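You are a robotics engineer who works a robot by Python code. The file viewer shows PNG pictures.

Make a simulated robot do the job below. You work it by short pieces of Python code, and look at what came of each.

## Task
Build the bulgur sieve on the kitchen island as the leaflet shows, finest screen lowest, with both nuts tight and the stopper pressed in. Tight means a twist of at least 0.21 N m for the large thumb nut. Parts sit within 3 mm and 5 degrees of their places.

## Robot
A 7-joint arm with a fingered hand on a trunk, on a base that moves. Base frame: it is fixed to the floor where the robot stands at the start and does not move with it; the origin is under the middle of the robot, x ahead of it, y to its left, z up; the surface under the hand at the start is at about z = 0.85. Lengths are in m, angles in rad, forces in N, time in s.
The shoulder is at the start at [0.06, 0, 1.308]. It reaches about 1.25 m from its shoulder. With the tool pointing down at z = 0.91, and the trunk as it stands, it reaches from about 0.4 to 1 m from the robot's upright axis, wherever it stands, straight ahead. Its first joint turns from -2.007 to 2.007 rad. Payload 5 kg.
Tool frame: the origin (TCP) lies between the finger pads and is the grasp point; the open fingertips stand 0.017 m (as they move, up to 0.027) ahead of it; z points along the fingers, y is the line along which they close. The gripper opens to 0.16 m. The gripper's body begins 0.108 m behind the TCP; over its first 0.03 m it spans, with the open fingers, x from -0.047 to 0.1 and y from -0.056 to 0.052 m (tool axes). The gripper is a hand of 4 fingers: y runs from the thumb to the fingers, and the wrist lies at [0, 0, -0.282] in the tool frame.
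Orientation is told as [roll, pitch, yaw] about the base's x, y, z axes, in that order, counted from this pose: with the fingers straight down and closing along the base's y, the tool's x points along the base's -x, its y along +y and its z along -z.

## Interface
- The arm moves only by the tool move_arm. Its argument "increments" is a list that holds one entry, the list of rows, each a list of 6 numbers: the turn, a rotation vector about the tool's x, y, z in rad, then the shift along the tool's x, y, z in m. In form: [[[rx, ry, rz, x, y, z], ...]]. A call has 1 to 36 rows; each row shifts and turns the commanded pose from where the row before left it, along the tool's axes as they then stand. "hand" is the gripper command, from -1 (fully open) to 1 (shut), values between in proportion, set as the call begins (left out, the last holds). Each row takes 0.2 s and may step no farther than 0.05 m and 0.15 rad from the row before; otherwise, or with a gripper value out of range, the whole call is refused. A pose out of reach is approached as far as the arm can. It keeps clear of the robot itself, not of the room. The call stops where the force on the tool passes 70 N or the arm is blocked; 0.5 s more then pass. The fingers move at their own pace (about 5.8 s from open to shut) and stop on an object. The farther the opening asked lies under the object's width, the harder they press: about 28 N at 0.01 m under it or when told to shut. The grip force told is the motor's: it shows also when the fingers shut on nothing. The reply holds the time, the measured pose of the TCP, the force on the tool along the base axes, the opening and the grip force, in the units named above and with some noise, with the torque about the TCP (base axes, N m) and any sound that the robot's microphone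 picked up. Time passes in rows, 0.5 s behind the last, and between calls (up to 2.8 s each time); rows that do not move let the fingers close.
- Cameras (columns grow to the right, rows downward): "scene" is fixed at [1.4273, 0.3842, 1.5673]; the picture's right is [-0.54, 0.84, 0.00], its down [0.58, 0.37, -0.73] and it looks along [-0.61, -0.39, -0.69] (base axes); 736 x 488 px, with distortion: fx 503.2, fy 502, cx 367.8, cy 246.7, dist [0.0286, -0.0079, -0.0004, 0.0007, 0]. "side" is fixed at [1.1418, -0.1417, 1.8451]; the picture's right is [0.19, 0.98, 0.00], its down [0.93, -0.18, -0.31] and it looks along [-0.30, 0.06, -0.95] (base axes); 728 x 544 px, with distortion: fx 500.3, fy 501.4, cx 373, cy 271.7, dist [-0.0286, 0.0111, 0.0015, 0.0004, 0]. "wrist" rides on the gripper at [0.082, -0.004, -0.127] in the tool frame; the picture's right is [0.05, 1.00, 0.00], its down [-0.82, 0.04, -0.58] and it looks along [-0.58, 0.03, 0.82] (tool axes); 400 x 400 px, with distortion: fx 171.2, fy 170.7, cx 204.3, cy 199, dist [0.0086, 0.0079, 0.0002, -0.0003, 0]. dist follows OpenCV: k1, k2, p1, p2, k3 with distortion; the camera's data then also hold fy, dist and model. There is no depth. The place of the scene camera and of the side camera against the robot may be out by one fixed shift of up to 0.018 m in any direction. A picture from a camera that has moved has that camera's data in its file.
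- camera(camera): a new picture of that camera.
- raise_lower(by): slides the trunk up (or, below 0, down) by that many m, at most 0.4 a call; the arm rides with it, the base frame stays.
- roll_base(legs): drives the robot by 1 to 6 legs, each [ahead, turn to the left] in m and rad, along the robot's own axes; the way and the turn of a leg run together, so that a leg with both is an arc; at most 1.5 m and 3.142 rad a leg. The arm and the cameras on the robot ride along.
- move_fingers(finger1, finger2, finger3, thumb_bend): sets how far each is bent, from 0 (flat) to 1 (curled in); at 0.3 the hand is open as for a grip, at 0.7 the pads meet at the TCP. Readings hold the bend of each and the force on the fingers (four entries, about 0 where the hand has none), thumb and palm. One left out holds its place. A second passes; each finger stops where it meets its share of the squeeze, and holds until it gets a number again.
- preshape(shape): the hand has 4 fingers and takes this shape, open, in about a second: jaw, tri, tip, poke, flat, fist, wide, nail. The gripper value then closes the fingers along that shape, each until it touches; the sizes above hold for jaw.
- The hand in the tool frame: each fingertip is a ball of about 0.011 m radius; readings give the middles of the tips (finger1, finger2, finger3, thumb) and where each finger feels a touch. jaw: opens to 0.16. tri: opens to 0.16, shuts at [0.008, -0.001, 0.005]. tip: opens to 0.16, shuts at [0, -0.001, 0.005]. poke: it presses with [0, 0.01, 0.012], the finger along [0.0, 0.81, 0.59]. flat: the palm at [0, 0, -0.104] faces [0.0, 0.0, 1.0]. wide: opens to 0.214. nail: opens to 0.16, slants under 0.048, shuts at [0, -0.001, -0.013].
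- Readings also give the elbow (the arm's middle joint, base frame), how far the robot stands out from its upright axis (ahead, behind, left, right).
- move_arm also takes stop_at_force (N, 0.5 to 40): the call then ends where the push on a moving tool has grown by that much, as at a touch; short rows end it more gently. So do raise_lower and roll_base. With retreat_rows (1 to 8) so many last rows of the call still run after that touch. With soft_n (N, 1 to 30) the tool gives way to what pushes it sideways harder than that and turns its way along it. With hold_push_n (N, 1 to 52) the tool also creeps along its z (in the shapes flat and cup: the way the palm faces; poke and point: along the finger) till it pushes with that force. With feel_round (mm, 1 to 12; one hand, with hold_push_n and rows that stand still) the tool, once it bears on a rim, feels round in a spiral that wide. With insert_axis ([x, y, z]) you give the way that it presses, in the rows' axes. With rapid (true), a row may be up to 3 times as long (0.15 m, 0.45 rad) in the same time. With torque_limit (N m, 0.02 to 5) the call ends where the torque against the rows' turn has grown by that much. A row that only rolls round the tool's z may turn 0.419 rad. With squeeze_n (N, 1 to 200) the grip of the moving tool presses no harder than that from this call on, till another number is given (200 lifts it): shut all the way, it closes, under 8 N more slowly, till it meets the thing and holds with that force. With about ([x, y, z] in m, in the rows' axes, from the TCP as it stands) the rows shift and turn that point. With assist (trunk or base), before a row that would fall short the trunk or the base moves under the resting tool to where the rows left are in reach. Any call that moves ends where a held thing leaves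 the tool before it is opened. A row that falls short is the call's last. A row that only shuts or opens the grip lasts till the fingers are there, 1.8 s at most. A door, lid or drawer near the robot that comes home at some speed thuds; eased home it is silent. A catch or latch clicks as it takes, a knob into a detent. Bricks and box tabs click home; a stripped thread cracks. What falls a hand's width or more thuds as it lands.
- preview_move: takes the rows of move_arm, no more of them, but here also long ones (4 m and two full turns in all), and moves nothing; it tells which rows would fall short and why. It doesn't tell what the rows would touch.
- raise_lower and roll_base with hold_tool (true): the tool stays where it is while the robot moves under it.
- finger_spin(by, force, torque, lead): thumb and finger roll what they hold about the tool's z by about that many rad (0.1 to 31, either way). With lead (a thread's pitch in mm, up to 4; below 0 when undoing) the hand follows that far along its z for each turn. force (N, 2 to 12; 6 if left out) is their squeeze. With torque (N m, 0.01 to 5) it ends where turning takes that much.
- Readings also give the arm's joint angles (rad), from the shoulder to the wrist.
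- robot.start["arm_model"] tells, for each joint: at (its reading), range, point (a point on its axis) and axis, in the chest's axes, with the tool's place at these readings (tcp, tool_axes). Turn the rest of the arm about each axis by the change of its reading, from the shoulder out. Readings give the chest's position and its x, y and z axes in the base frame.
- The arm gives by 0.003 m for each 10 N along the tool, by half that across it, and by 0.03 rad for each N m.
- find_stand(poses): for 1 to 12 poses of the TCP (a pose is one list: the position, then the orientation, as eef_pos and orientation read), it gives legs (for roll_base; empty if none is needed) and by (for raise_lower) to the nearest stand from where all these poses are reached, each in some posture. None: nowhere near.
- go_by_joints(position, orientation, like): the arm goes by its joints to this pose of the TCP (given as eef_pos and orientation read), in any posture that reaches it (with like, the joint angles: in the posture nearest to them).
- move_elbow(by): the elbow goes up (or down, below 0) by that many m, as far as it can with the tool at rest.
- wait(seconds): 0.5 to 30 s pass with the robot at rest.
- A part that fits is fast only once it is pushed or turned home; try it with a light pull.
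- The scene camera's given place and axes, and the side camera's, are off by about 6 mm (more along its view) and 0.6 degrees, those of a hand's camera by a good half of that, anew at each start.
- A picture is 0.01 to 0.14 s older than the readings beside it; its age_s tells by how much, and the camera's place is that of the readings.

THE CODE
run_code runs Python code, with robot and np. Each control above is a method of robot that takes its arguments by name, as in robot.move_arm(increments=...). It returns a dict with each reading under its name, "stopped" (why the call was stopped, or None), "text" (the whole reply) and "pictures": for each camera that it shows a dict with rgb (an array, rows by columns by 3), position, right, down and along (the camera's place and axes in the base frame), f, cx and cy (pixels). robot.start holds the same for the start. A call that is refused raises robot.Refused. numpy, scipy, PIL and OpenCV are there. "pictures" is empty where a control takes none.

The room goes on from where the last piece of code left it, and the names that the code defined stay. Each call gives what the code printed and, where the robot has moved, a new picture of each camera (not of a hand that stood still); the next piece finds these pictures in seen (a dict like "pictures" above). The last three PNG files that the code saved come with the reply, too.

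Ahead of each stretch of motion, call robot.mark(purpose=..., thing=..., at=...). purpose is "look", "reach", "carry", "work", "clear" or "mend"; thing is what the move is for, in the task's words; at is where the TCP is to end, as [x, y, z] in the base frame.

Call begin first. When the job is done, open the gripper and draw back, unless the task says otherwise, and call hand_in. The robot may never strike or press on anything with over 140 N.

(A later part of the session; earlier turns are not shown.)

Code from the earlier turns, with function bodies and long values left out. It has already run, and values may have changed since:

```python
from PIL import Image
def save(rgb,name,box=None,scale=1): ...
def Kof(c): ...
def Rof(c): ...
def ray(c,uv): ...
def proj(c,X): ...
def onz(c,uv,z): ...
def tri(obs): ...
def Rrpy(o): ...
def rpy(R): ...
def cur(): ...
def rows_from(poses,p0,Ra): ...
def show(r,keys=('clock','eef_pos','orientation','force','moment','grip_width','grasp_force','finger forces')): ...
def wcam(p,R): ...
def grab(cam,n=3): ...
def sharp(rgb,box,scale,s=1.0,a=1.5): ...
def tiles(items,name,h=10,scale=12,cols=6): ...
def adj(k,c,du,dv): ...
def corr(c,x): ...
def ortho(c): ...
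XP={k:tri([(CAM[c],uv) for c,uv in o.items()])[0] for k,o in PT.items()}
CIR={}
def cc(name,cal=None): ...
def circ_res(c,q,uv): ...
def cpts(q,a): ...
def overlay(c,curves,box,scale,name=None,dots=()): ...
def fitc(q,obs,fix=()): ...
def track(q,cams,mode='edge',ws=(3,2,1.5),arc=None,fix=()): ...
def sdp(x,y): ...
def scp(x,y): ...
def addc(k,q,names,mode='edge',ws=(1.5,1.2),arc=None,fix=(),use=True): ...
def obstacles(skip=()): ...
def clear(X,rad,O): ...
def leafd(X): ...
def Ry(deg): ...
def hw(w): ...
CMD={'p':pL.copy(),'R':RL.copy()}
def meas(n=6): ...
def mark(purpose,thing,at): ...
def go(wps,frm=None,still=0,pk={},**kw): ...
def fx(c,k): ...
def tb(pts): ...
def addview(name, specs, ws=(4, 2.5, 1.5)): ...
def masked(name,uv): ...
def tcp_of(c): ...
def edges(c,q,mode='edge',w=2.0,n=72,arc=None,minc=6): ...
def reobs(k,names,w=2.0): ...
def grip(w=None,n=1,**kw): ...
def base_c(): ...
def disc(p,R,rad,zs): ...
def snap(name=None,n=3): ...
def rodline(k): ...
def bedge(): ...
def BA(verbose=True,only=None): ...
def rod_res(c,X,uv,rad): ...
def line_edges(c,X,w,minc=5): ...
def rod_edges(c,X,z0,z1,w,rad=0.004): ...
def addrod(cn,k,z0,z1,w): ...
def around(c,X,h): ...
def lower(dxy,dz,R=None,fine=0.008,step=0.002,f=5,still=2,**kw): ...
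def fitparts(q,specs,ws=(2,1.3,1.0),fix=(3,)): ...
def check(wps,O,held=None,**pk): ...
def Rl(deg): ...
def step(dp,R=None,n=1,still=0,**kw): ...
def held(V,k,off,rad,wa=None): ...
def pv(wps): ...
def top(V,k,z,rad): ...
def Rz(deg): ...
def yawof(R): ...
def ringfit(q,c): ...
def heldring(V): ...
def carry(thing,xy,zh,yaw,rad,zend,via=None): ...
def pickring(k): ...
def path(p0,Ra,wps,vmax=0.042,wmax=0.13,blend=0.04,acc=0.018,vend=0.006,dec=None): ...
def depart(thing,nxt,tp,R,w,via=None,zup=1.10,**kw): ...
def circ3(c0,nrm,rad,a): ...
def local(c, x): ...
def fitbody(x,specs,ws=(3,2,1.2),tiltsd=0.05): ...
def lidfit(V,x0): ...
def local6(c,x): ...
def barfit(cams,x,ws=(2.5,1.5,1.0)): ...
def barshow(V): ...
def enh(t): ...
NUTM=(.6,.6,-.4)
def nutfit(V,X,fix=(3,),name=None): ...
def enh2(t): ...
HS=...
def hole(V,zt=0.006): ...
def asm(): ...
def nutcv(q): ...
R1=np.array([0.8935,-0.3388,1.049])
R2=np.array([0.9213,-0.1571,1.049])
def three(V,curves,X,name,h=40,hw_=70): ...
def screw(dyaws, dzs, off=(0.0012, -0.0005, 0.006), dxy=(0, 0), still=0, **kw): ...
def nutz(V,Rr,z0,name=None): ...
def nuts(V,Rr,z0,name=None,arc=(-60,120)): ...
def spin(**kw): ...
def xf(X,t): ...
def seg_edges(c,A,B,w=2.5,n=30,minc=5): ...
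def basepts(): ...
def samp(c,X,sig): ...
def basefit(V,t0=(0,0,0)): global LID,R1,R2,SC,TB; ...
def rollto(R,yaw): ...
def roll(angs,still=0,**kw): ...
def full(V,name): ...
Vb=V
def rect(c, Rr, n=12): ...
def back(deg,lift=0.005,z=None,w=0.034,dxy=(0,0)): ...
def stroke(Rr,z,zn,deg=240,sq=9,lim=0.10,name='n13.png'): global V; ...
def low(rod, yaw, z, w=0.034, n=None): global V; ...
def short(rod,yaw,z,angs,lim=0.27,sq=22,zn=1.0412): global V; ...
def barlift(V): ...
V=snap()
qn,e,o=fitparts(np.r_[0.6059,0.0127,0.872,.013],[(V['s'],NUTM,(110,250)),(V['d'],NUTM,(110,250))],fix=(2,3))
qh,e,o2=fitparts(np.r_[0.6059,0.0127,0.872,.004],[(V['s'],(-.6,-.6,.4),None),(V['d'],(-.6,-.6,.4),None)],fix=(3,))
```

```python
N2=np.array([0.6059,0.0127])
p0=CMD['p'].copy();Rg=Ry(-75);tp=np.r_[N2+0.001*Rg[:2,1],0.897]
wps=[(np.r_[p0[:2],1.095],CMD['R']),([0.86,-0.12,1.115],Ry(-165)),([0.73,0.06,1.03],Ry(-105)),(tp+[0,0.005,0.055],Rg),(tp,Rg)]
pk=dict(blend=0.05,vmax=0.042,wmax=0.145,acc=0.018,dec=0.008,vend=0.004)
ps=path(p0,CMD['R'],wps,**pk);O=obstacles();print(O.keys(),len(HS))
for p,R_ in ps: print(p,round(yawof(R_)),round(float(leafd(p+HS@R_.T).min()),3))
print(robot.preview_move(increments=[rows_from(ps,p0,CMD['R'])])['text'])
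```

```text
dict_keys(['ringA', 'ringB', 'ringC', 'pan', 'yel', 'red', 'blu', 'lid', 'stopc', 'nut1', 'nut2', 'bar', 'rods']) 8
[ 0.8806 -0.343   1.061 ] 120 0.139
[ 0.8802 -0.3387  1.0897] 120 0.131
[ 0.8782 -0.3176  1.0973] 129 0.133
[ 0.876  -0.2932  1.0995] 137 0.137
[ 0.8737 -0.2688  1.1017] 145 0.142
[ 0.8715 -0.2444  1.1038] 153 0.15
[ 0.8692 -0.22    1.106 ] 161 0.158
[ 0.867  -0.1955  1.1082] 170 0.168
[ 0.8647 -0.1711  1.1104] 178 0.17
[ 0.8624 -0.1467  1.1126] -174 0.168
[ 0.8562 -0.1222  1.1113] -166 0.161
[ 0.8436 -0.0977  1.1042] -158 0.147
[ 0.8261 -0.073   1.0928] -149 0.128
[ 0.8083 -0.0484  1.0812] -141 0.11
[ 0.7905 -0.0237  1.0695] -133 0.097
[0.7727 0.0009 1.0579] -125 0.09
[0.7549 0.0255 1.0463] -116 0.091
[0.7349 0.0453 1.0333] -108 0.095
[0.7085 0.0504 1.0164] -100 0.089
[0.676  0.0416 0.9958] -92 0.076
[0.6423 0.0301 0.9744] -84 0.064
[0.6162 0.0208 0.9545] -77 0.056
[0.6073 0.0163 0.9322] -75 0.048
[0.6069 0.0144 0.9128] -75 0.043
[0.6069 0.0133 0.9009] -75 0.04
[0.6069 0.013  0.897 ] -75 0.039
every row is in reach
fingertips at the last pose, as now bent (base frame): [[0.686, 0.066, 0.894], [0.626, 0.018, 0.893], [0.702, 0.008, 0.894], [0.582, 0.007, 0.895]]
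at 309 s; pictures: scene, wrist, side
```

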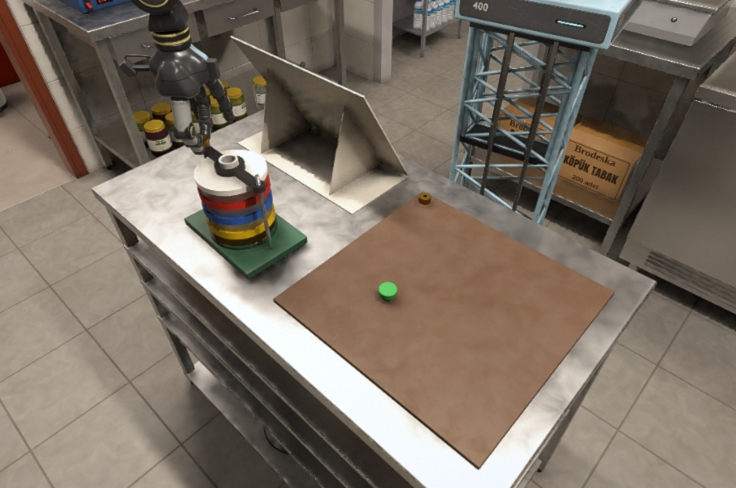

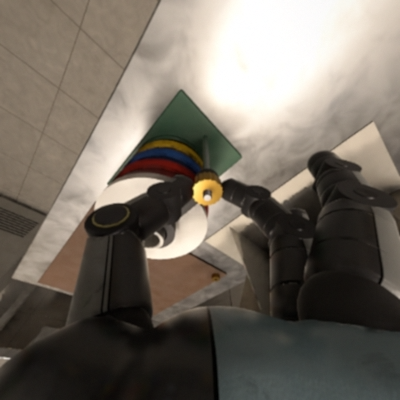

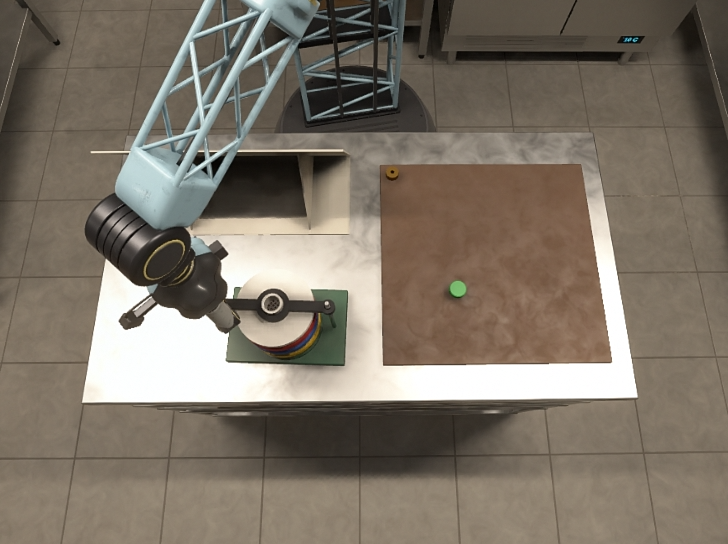

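```python
print(HS)
mark('clear','thumb nut',np.r_[p0[:2],1.095]);r=grip(0.036)
mark('reach','second thumb nut',np.r_[tp[:2],0.8795])
r=go(wps,pk=pk,hand=hw(0.042))
V=snap()
qh,e,o2=fitparts(np.r_[N2,0.872,.004],[(V['w'],(-.6,-.6,.4),None)],fix=(2,),ws=(3,2,1));print(qh,e,'in tool',V['R'].T@(qh[:3]-V['p']))
three(V,[np.r_[N2,.872,.0135],qh],np.r_[N2,.872],'n17.png')
```

```text
[[ 0.03   0.115 -0.005]
 [-0.03   0.115 -0.005]
 [ 0.     0.03   0.006]
 [ 0.    -0.03   0.004]
 [ 0.    -0.06  -0.04 ]
 [ 0.     0.06  -0.04 ]
 [ 0.082  0.    -0.127]
 [-0.06   0.    -0.11 ]]
stopped: None | clock=310.4 | eef_pos=[0.8804, -0.3436, 1.0426] | orientation=[0.0, -0.007, 2.093] | force=[0.0, 0.0, -0.8] | moment=[0.0, 0.0, 0.01] | grip_width=0.0371 | grasp_force=0.1 | finger forces=[0.0, 0.0, 0.0, 0.1, 0.0, 0.0]
  tips [[0.0302, 0.1226, -0.0128], [-0.0002, 0.0287, 0.0055], [-0.0294, 0.1204, -0.0104], [0.0, -0.0303, 0.0037]] [0.03, 0.61, 0.04, 0.61]
   ['mean force: [-0.38, -0.02, -0.16]']
stopped: None | clock=316.1 | eef_pos=[0.6052, 0.0125, 0.9005] | orientation=[-0.001, 0.001, -1.309] | force=[0.4, -0.9, -0.5] | moment=[0.0, 0.01, -0.01] | grip_width=0.042 | grasp_force=0.1 | finger forces=[0.1, 0.0, 0.0, 0.1, 0.0, 0.0]
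  rows 26 err [-0.0017 -0.0005  0.0035] [ 0.0007  0.0012 -0.    ]
tcp by camera [0.6054 0.0122 0.8993] [ 0.0015  0.002  -1.3101]
[0.6064 0.013  0.872  0.0036] 0.1 in tool [0.0005 0.0011 0.0273]
at 316 s; pictures: scene, wrist, side
```

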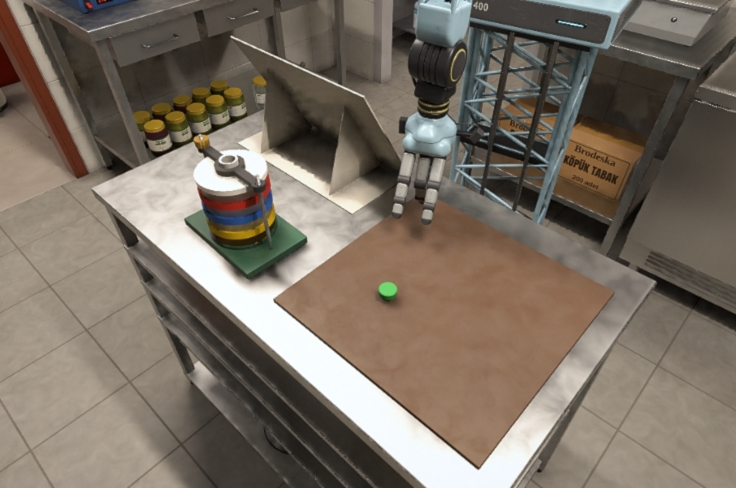

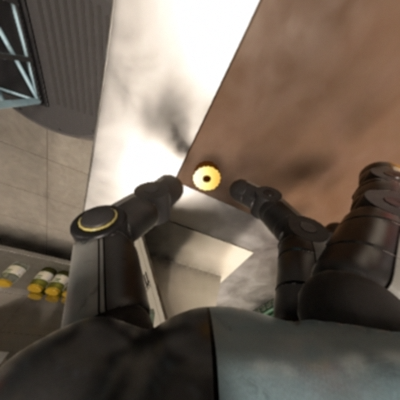

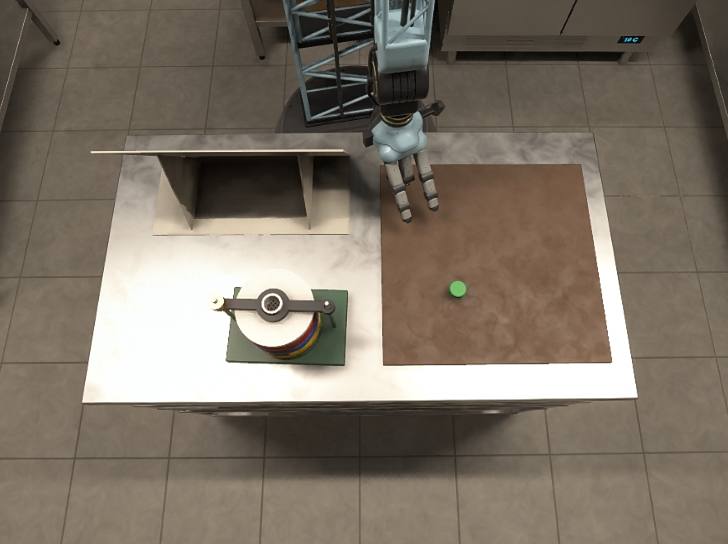

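View /workdir/runs/start0/n17.png

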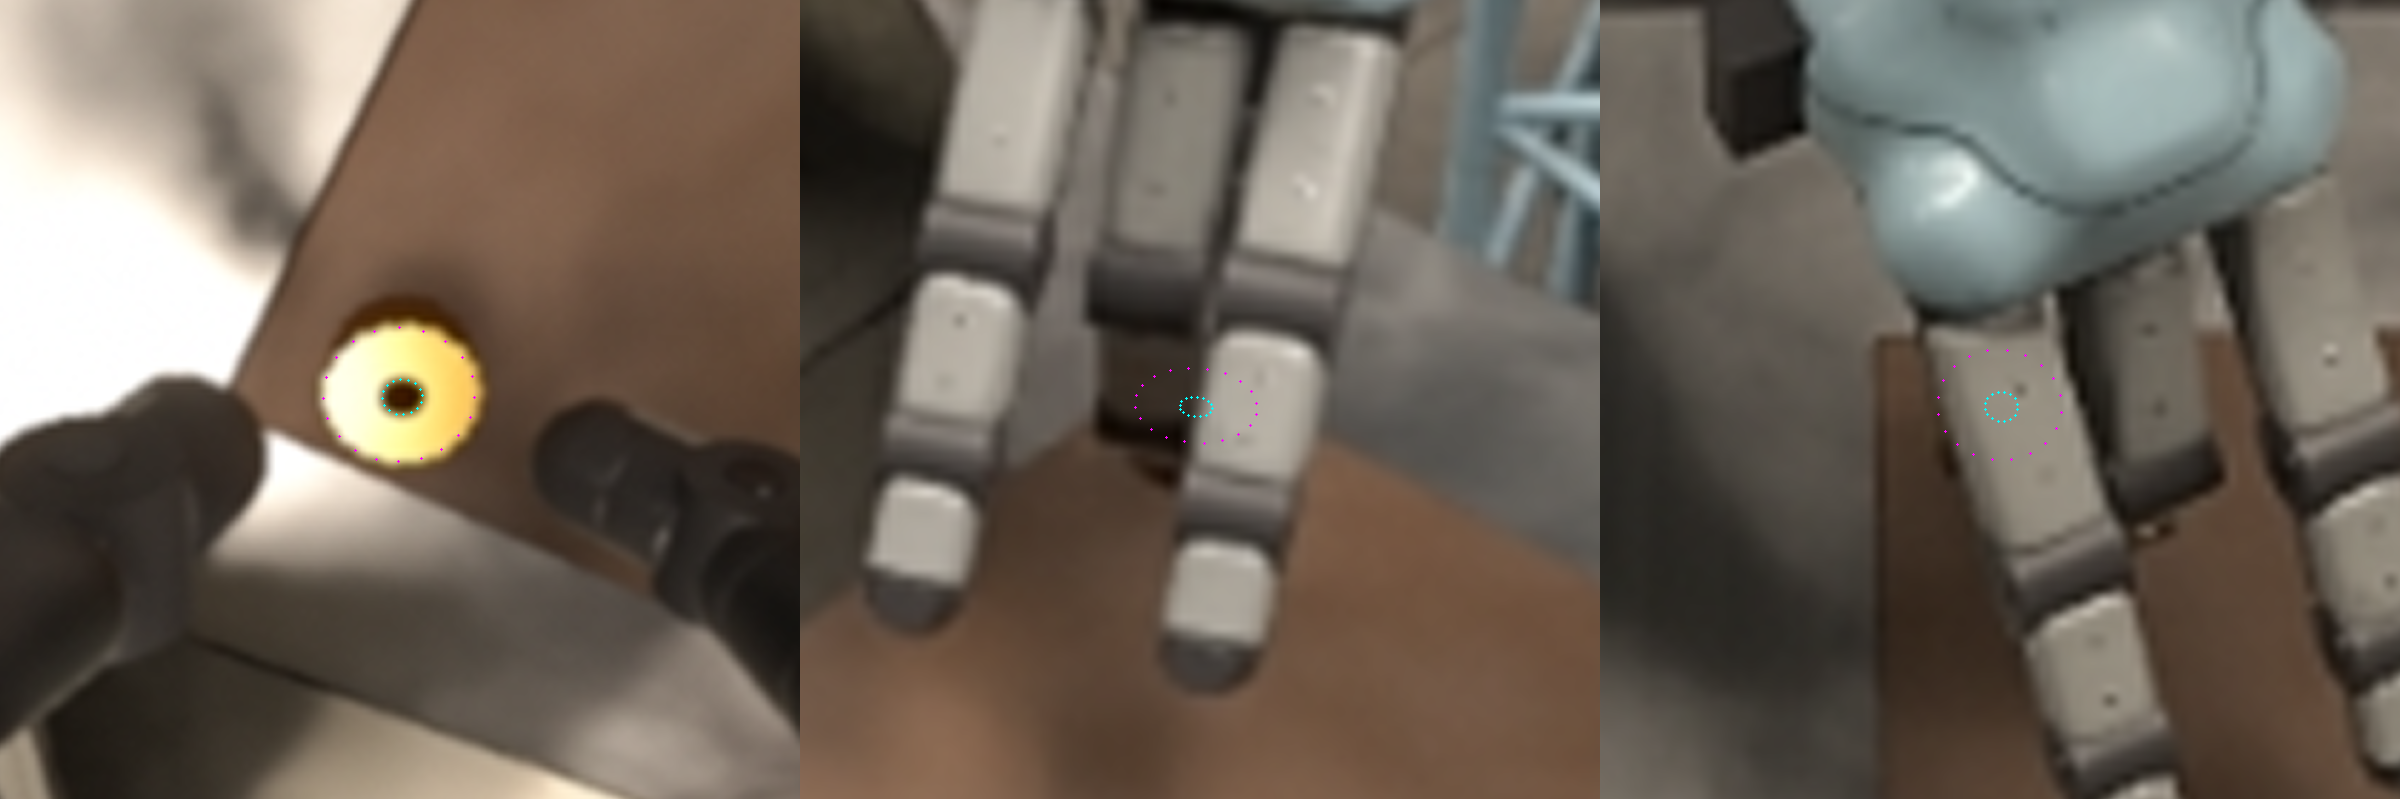

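```python
d=V['R']@[0.0003,0.002,0]
r=lower(d[:2],0.0205,fine=0.004,step=0.002,f=3,still=0,hand=hw(0.036))
r=grip(squeeze_n=9)
V=snap();qh=hole(V,zt=V['p'][2]-0.872)
three(V,[np.r_[qh[:3],.0135],np.r_[qh[:2],qh[2]-.0145,.0135],qh],np.r_[N2,.872],'n17.png')
```

```text
stopped: None | clock=317.8 | eef_pos=[0.6057, 0.0129, 0.878] | orientation=[-0.001, 0.001, -1.309] | force=[0.7, 0.2, 0.7] | moment=[-0.02, -0.01, 0.03] | grip_width=0.0352 | grasp_force=0.1 | finger forces=[0.1, 0.0, 0.1, 0.0, 0.0, 0.0]
   []
  err [-0.003  -0.0009  0.0015]
stopped: None | clock=319.4 | eef_pos=[0.6058, 0.0128, 0.8778] | orientation=[-0.001, 0.001, -1.309] | force=[-0.9, 0.1, -0.2] | moment=[0.0, 0.02, -0.02] | grip_width=0.0219 | grasp_force=8.7 | finger forces=[0.0, 7.7, 0.0, 0.0, 8.4, 0.1]
  tips [[0.0304, 0.1108, -0.0044], [0.0003, 0.0221, 0.0063], [-0.0295, 0.1094, -0.0035], [-0.0003, -0.0241, 0.0039]] [0.15, 0.64, 0.15, 0.64]
   ['mean force: [-0.03, 0.05, 0.32]', 'touch: [-, [-0.0006, 0.0137, 0.0063], -, [0.0007, -0.0146, 0.0064]]']
tcp by camera [0.6081 0.0131 0.8788] [-0.0013  0.0014 -1.3079]
hole [0.609  0.0125 0.872  0.0036] 0.1 in tool [-0.0008  0.0007  0.0068]
at 319 s; pictures: scene, wrist, side
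```

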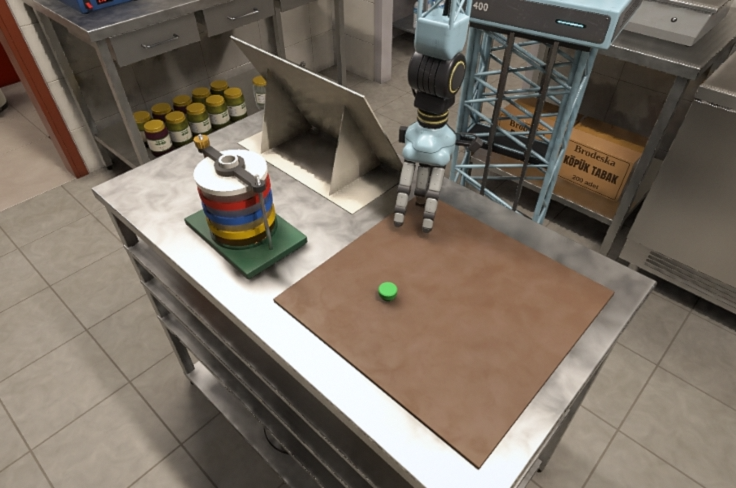

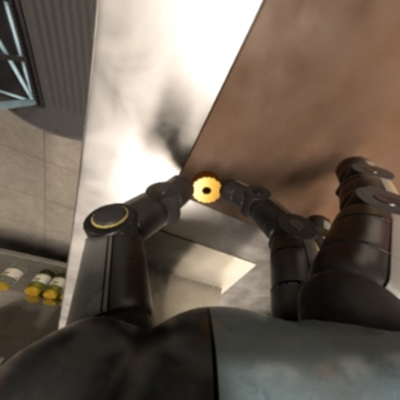

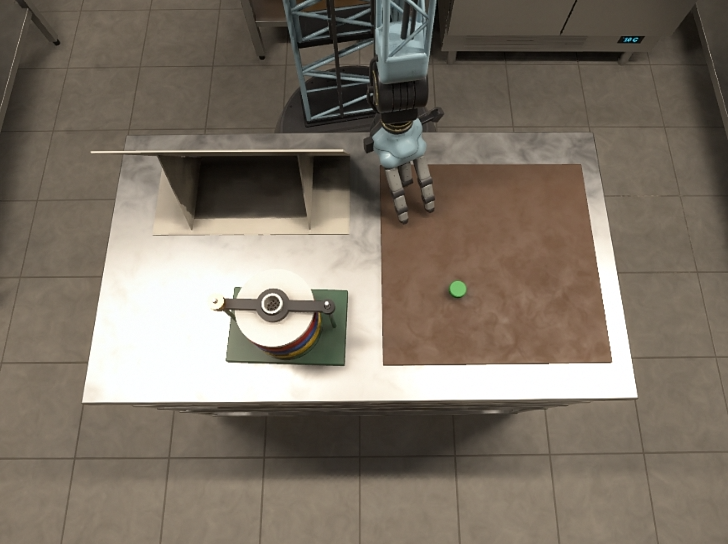

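View /workdir/runs/start0/n17.png

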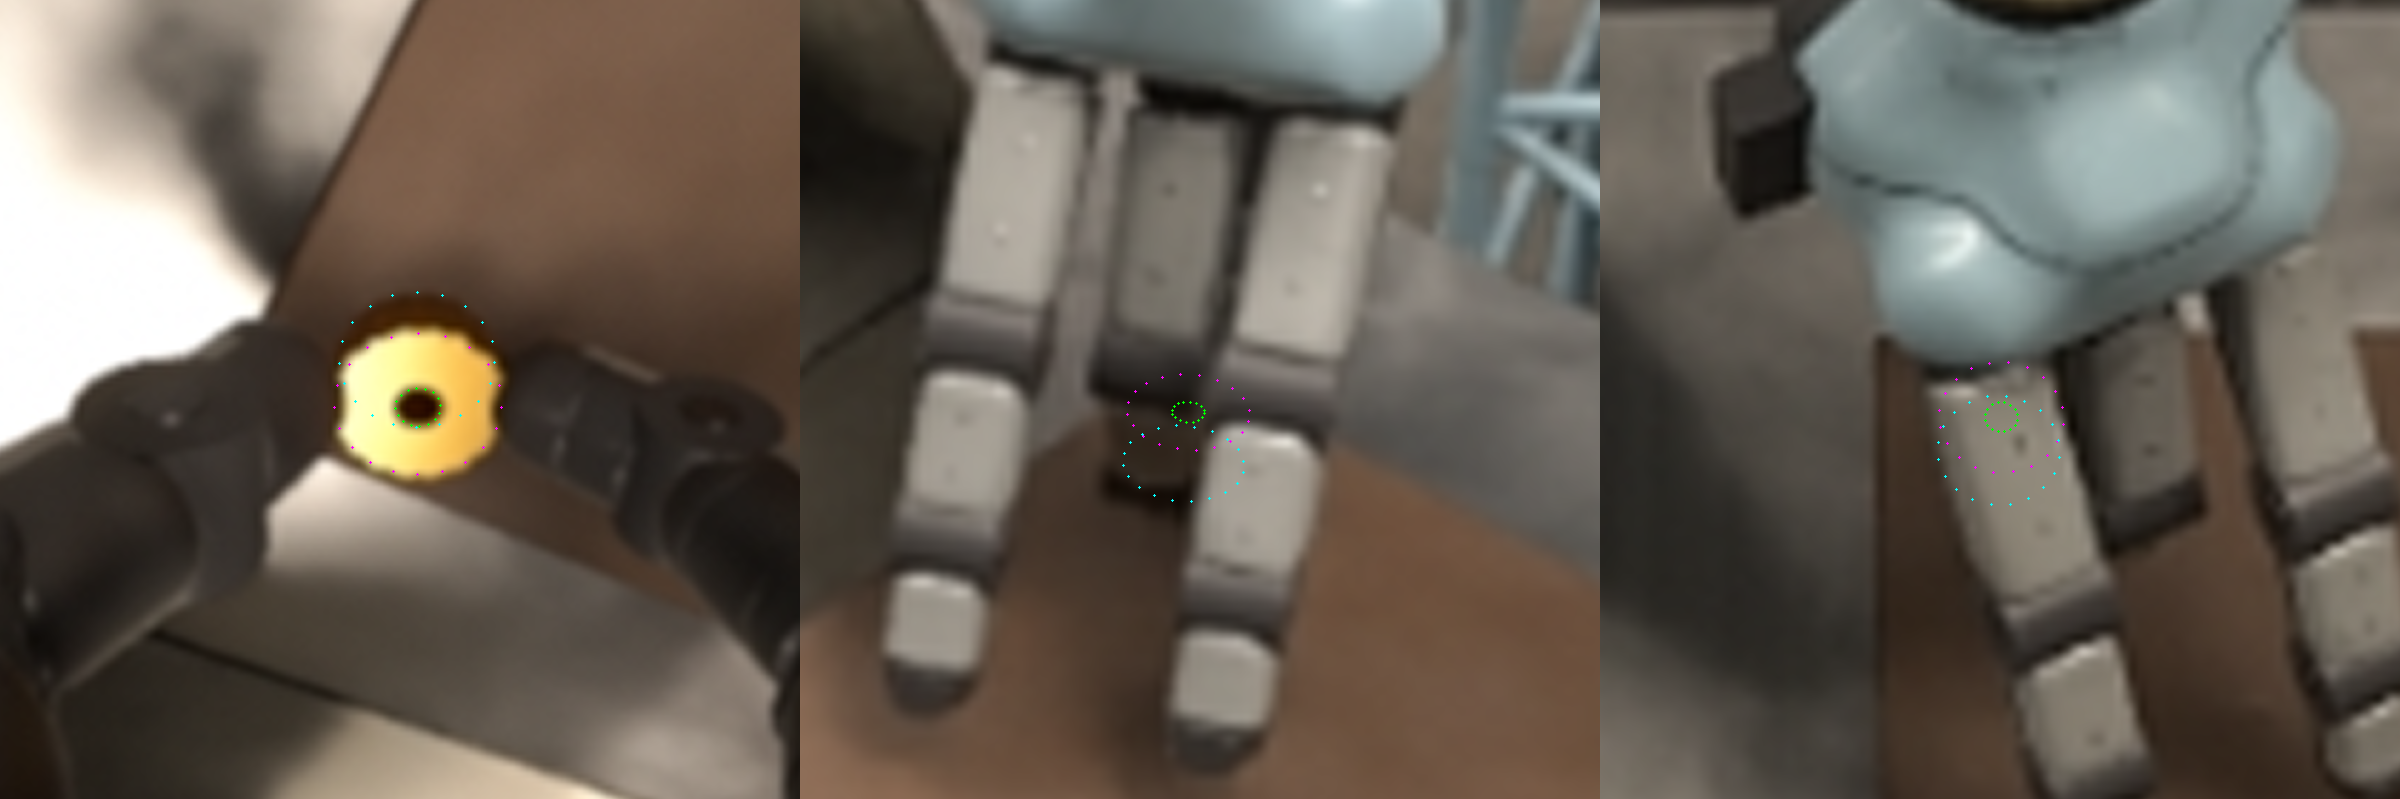

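```python
basefit(V,TB);NOFF=np.array([-0.0008,0.0005,0.0066])
p0=CMD['p'].copy();Rg=Ry(72);tp=np.r_[R2[:2]-(Rg@NOFF)[:2],1.077]
wps=[(p0+[0.005,0.005,0.07],CMD['R']),([0.74,0.05,1.04],Ry(-30)),([0.87,-0.07,1.115],Ry(35)),(tp+[0,0,0.04],Rg),(tp,Rg)]
pk=dict(blend=0.05,vmax=0.042,wmax=0.145,acc=0.011,dec=0.008,vend=0.004)
ps=path(p0,CMD['R'],wps,**pk)
for p,R_ in ps: print(p,round(yawof(R_)),round(float(leafd(p+HS@R_.T).min()),3))
txt=robot.preview_move(increments=[rows_from(ps,p0,CMD['R'])])['text'];print(txt)
assert 'every row is in reach' in txt and min(leafd(p+HS@R_.T).min() for p,R_ in ps)>0.03
mark('carry','second thumb nut',np.r_[tp[:2],1.052])
r=go(wps,pk=pk)
V=snap();qh=hole(V,zt=0.0066);print(R2)
three(V,nutcv(qh)+[np.r_[R2,.004],qh],R2+[0,0,.01],'n18.png')
```

```text
base moved [-7.8412 -6.0819] -3.4414575283693067 res 0.03233695 R1 [ 0.8803 -0.3439  1.0488] R2 [ 0.9189 -0.1642  1.0488]
[0.6095 0.0145 0.8871] -75 0.041
[0.611  0.016  0.9083] -75 0.043
[0.6161 0.0187 0.9367] -75 0.05
[0.6328 0.0235 0.9606] -68 0.058
[0.6554 0.0291 0.9774] -60 0.072
[0.678  0.0347 0.9941] -52 0.085
[0.7006 0.0403 1.0109] -44 0.087
[0.7229 0.0449 1.0272] -36 0.092
[0.7429 0.0422 1.041 ] -28 0.094
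[0.7603 0.0313 1.0517] -20 0.093
[0.7764 0.0164 1.061 ] -12 0.097
[0.7925 0.0015 1.0703] -4 0.112
[ 0.8086 -0.0134  1.0796] 4 0.127
[ 0.8248 -0.0282  1.0889] 12 0.129
[ 0.8409 -0.0431  1.0982] 20 0.14
[ 0.8568 -0.0582  1.1072] 28 0.154
[ 0.8709 -0.0753  1.1132] 37 0.134
[ 0.8828 -0.0947  1.1155] 45 0.115
[ 0.8935 -0.1154  1.116 ] 53 0.104
[ 0.9041 -0.1361  1.1164] 61 0.107
[ 0.9133 -0.1539  1.1168] 68 0.118
[ 0.9184 -0.1637  1.1091] 72 0.125
[ 0.9191 -0.1651  1.0925] 72 0.127
[ 0.9191 -0.1651  1.0809] 72 0.129
[ 0.9191 -0.1651  1.077 ] 72 0.13
every row is in reach
fingertips at the last pose, as now bent (base frame): [[0.804, -0.16, 1.082], [0.897, -0.159, 1.071], [0.823, -0.104, 1.081], [0.941, -0.173, 1.073]]
stopped: None | clock=324.8 | eef_pos=[0.9188, -0.1655, 1.0761] | orientation=[0.005, 0.001, 1.256] | force=[0.0, -0.7, -1.0] | moment=[0.0, -0.01, 0.04] | grip_width=0.0219 | grasp_force=8.8 | finger forces=[0.1, 7.8, 0.1, 0.0, 7.8, 0.0]
  rows 25 err [-0.0003 -0.0004 -0.0009] [ 0.0006  0.0051 -0.0006]
   ['touch: [-, [-0.0009, 0.0143, 0.0065], -, [0.0016, -0.014, 0.005]]']
tcp by camera [ 0.9207 -0.1659  1.0769] [ 0.0072 -0.0007  1.257 ]
hole [ 0.9201 -0.1649  1.0703  0.0037] 0.09 in tool [-0.0007  0.0008  0.0066]
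[ 0.9189 -0.1642  1.0488]
at 325 s; pictures: scene, wrist, side
```

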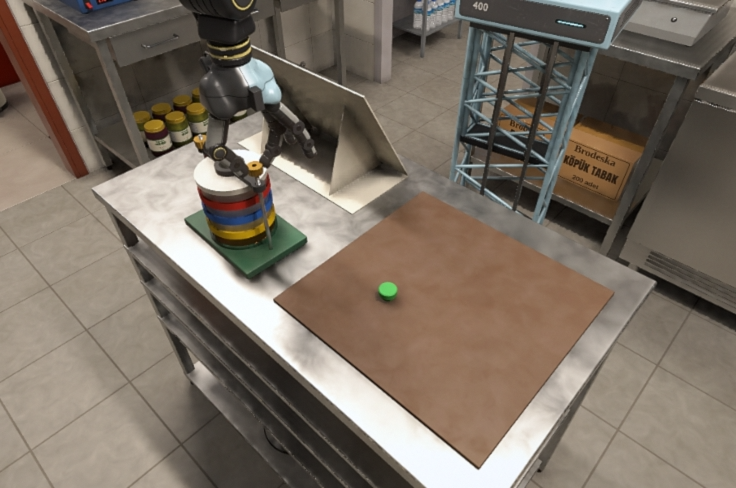

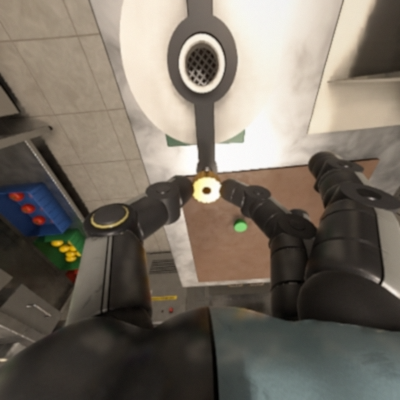

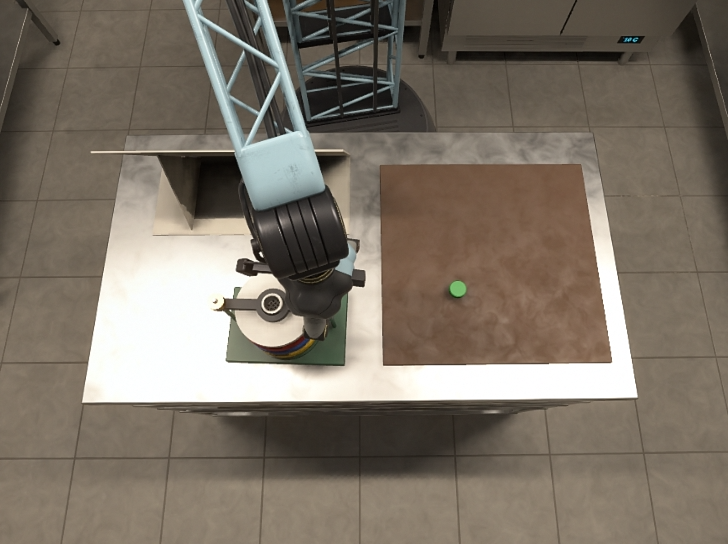

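View /workdir/runs/start0/n18.png

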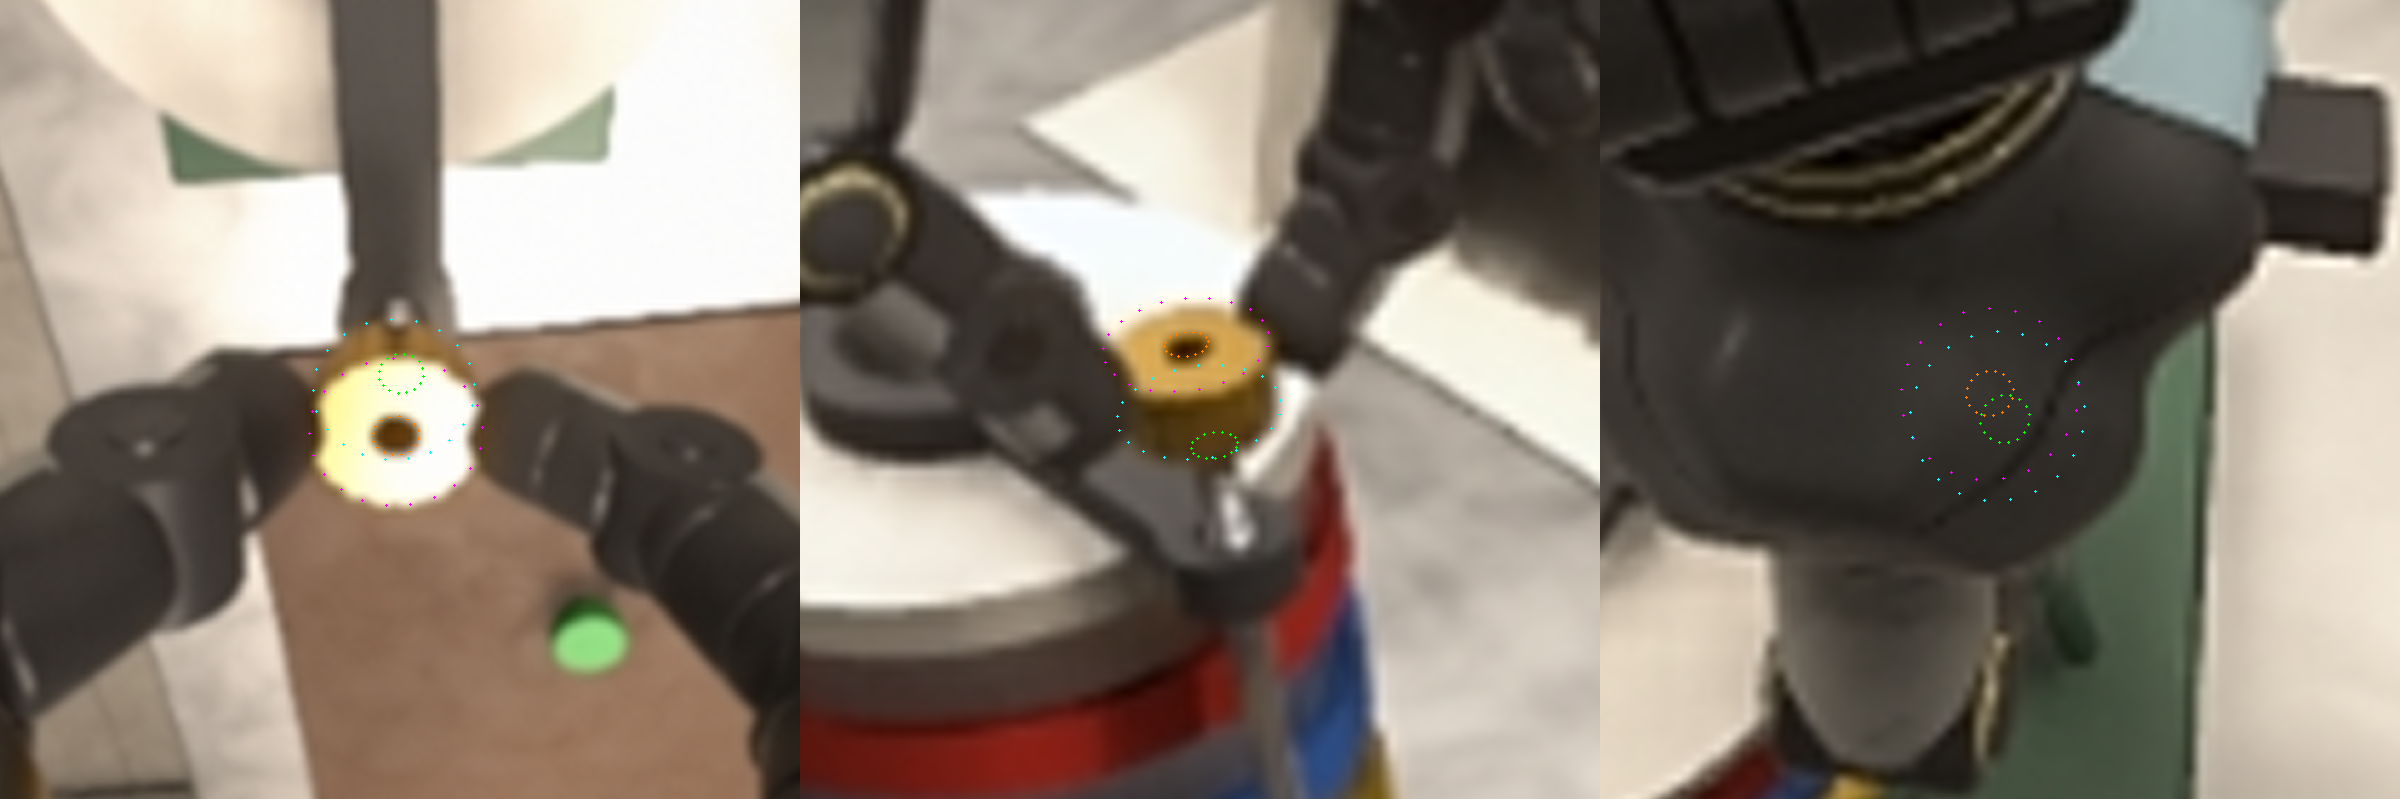

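```python
r=screw([0]*16,[0.002,0.002,0.0015,0.0015,0.0015,0.002,0.003,0.003,0.003,0.002,0.0015]+[0.001]*5,off=NOFF,dxy=(-0.0009,0.0005),still=0,stop_at_force=3)
V=snap();qh=hole(V,zt=0.0066);print(R2)
three(V,nutcv(qh)+[np.r_[R2,.004],qh],R2,'n18.png');q=nuts(V,R2,1.046)
```

```text
stopped: stopped in row 15: the force on the tool changed by as much as was asked; the commanded pose now lies on the row's line, as far along as the tool got | clock=328.2 | eef_pos=[0.9173, -0.1655, 1.0529] | orientation=[0.005, 0.001, 1.256] | force=[-0.8, 0.5, 1.6] | moment=[0.01, 0.02, 0.02] | grip_width=0.0222 | grasp_force=9.3 | finger forces=[0.0, 9.0, 0.1, 0.0, 9.0, 0.0]
   ['touch: [-, [-0.0008, 0.0146, 0.0062], -, [0.0018, -0.0145, 0.0035]]', "stopped in row 15: the force on the tool changed by as much as was asked; the commanded pose now lies on the row's line, as far along as the tool got"] [[0.0295, 0.0942, 0.0035], [0.0012, 0.0213, 0.0056], [-0.0301, 0.0949, 0.0051], [-0.0003, -0.0241, 0.0039]]
  err [-0.0009 -0.0009  0.    ] yaw 71.96349906843142
tcp by camera [ 0.9194 -0.1648  1.0535] [ 0.0078 -0.0027  1.2543]
hole [ 0.919  -0.1631  1.0469  0.0044] 0.1 in tool [-0.0015  0.0008  0.0066]
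[ 0.9189 -0.1642  1.0488]
scene nut top [ 0.9189 -0.1642  1.0453  0.013 ] 0.1
at 328 s; pictures: scene, wrist, side
```

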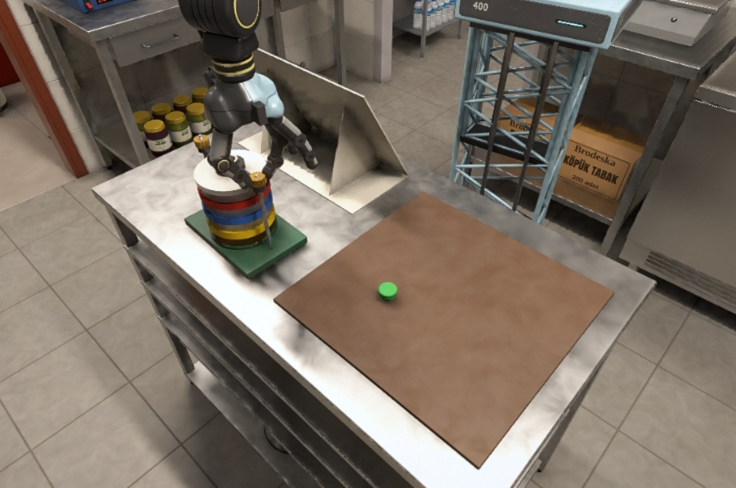

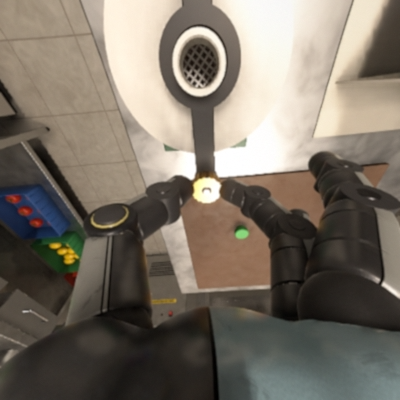

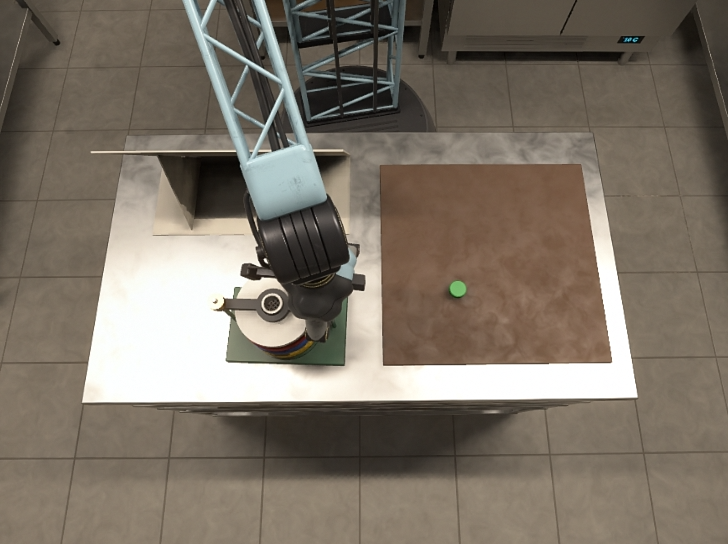

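View /workdir/runs/start0/n18.png

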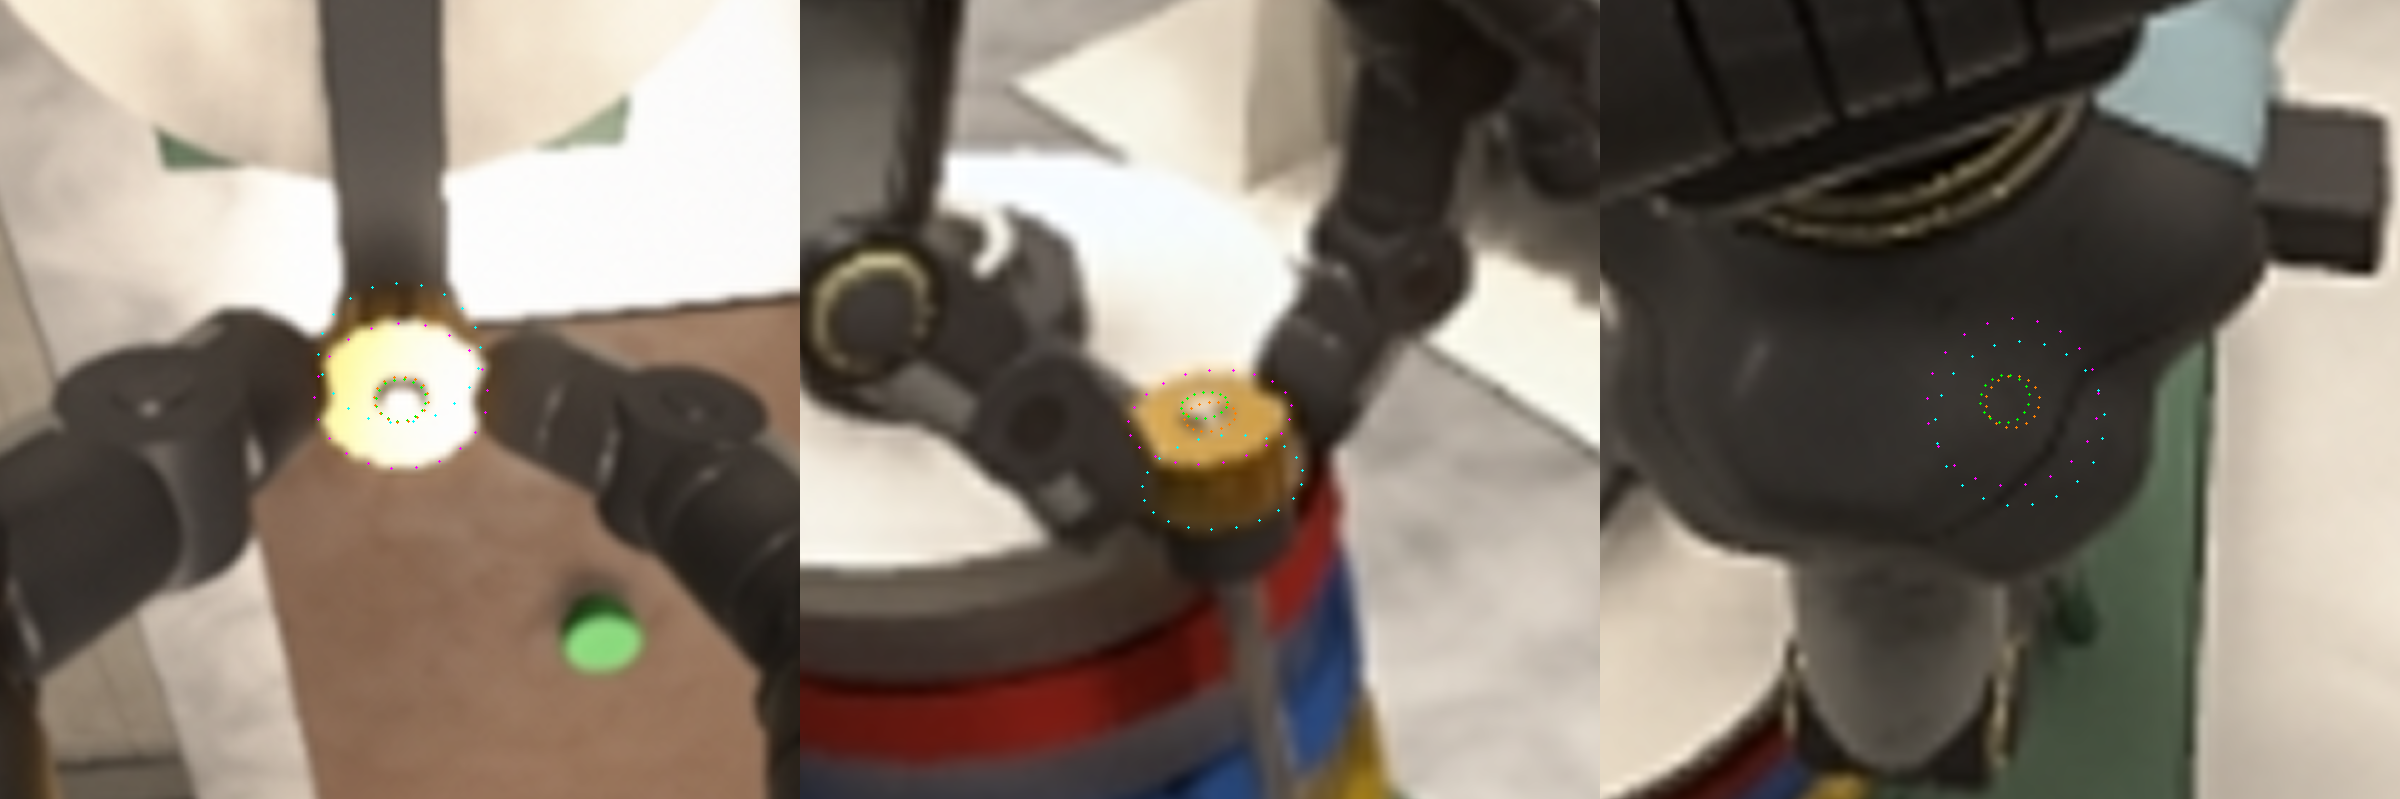

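```python
mark('work','second thumb nut',np.r_[R2[:2],1.049])
A=[0.15,0.3]+[0.385]*8+[0.24,0.105];print(np.degrees(sum(A)));Vc=V
r=roll(A,torque_limit=0.10)
V=snap();basefit(V,TB);print('axis in tool',V['R'].T@(np.r_[R2[:2],1.044]-V['p']))
three(V,[np.r_[R2,.004],np.r_[R2[:2],1.045,.0135]],R2,'n18.png')
```

```text
222.021145613194
stopped: None | clock=331.1 | eef_pos=[0.9183, -0.1649, 1.0536] | orientation=[-0.006, -0.003, -2.62] | force=[1.9, 2.0, -1.6] | moment=[0.03, -0.02, 0.04] | grip_width=0.0222 | grasp_force=9.2 | finger forces=[0.0, 8.5, 0.0, 0.0, 8.1, 0.0]
   ['touch: [-, [-0.0007, 0.0134, 0.0057], -, [0.0013, -0.0143, 0.005]]', "joints allow a turn about the tool's z of: [2.793, -4.363]"] [[0.0295, 0.0942, 0.0035], [-0.0003, 0.0221, 0.0052], [-0.0301, 0.0949, 0.0051], [-0.0003, -0.0241, 0.0039]] [0.024, 0.892, -0.302, 1.395, 0.302, 0.906, 0.639]
  err [ 0.0001 -0.0003  0.0007] yaw -150.1149423242757
tcp by camera [ 0.9184 -0.1627  1.0527] [-0.002  -0.0048 -2.6185]
base moved [-7.9432 -6.1367] -3.572245668429834 res 0.059149504 R1 [ 0.88   -0.3439  1.0488] R2 [ 0.919  -0.1643  1.0488]
axis in tool [-0.0002  0.0017  0.0087]
at 331 s; pictures: scene, wrist, side
```

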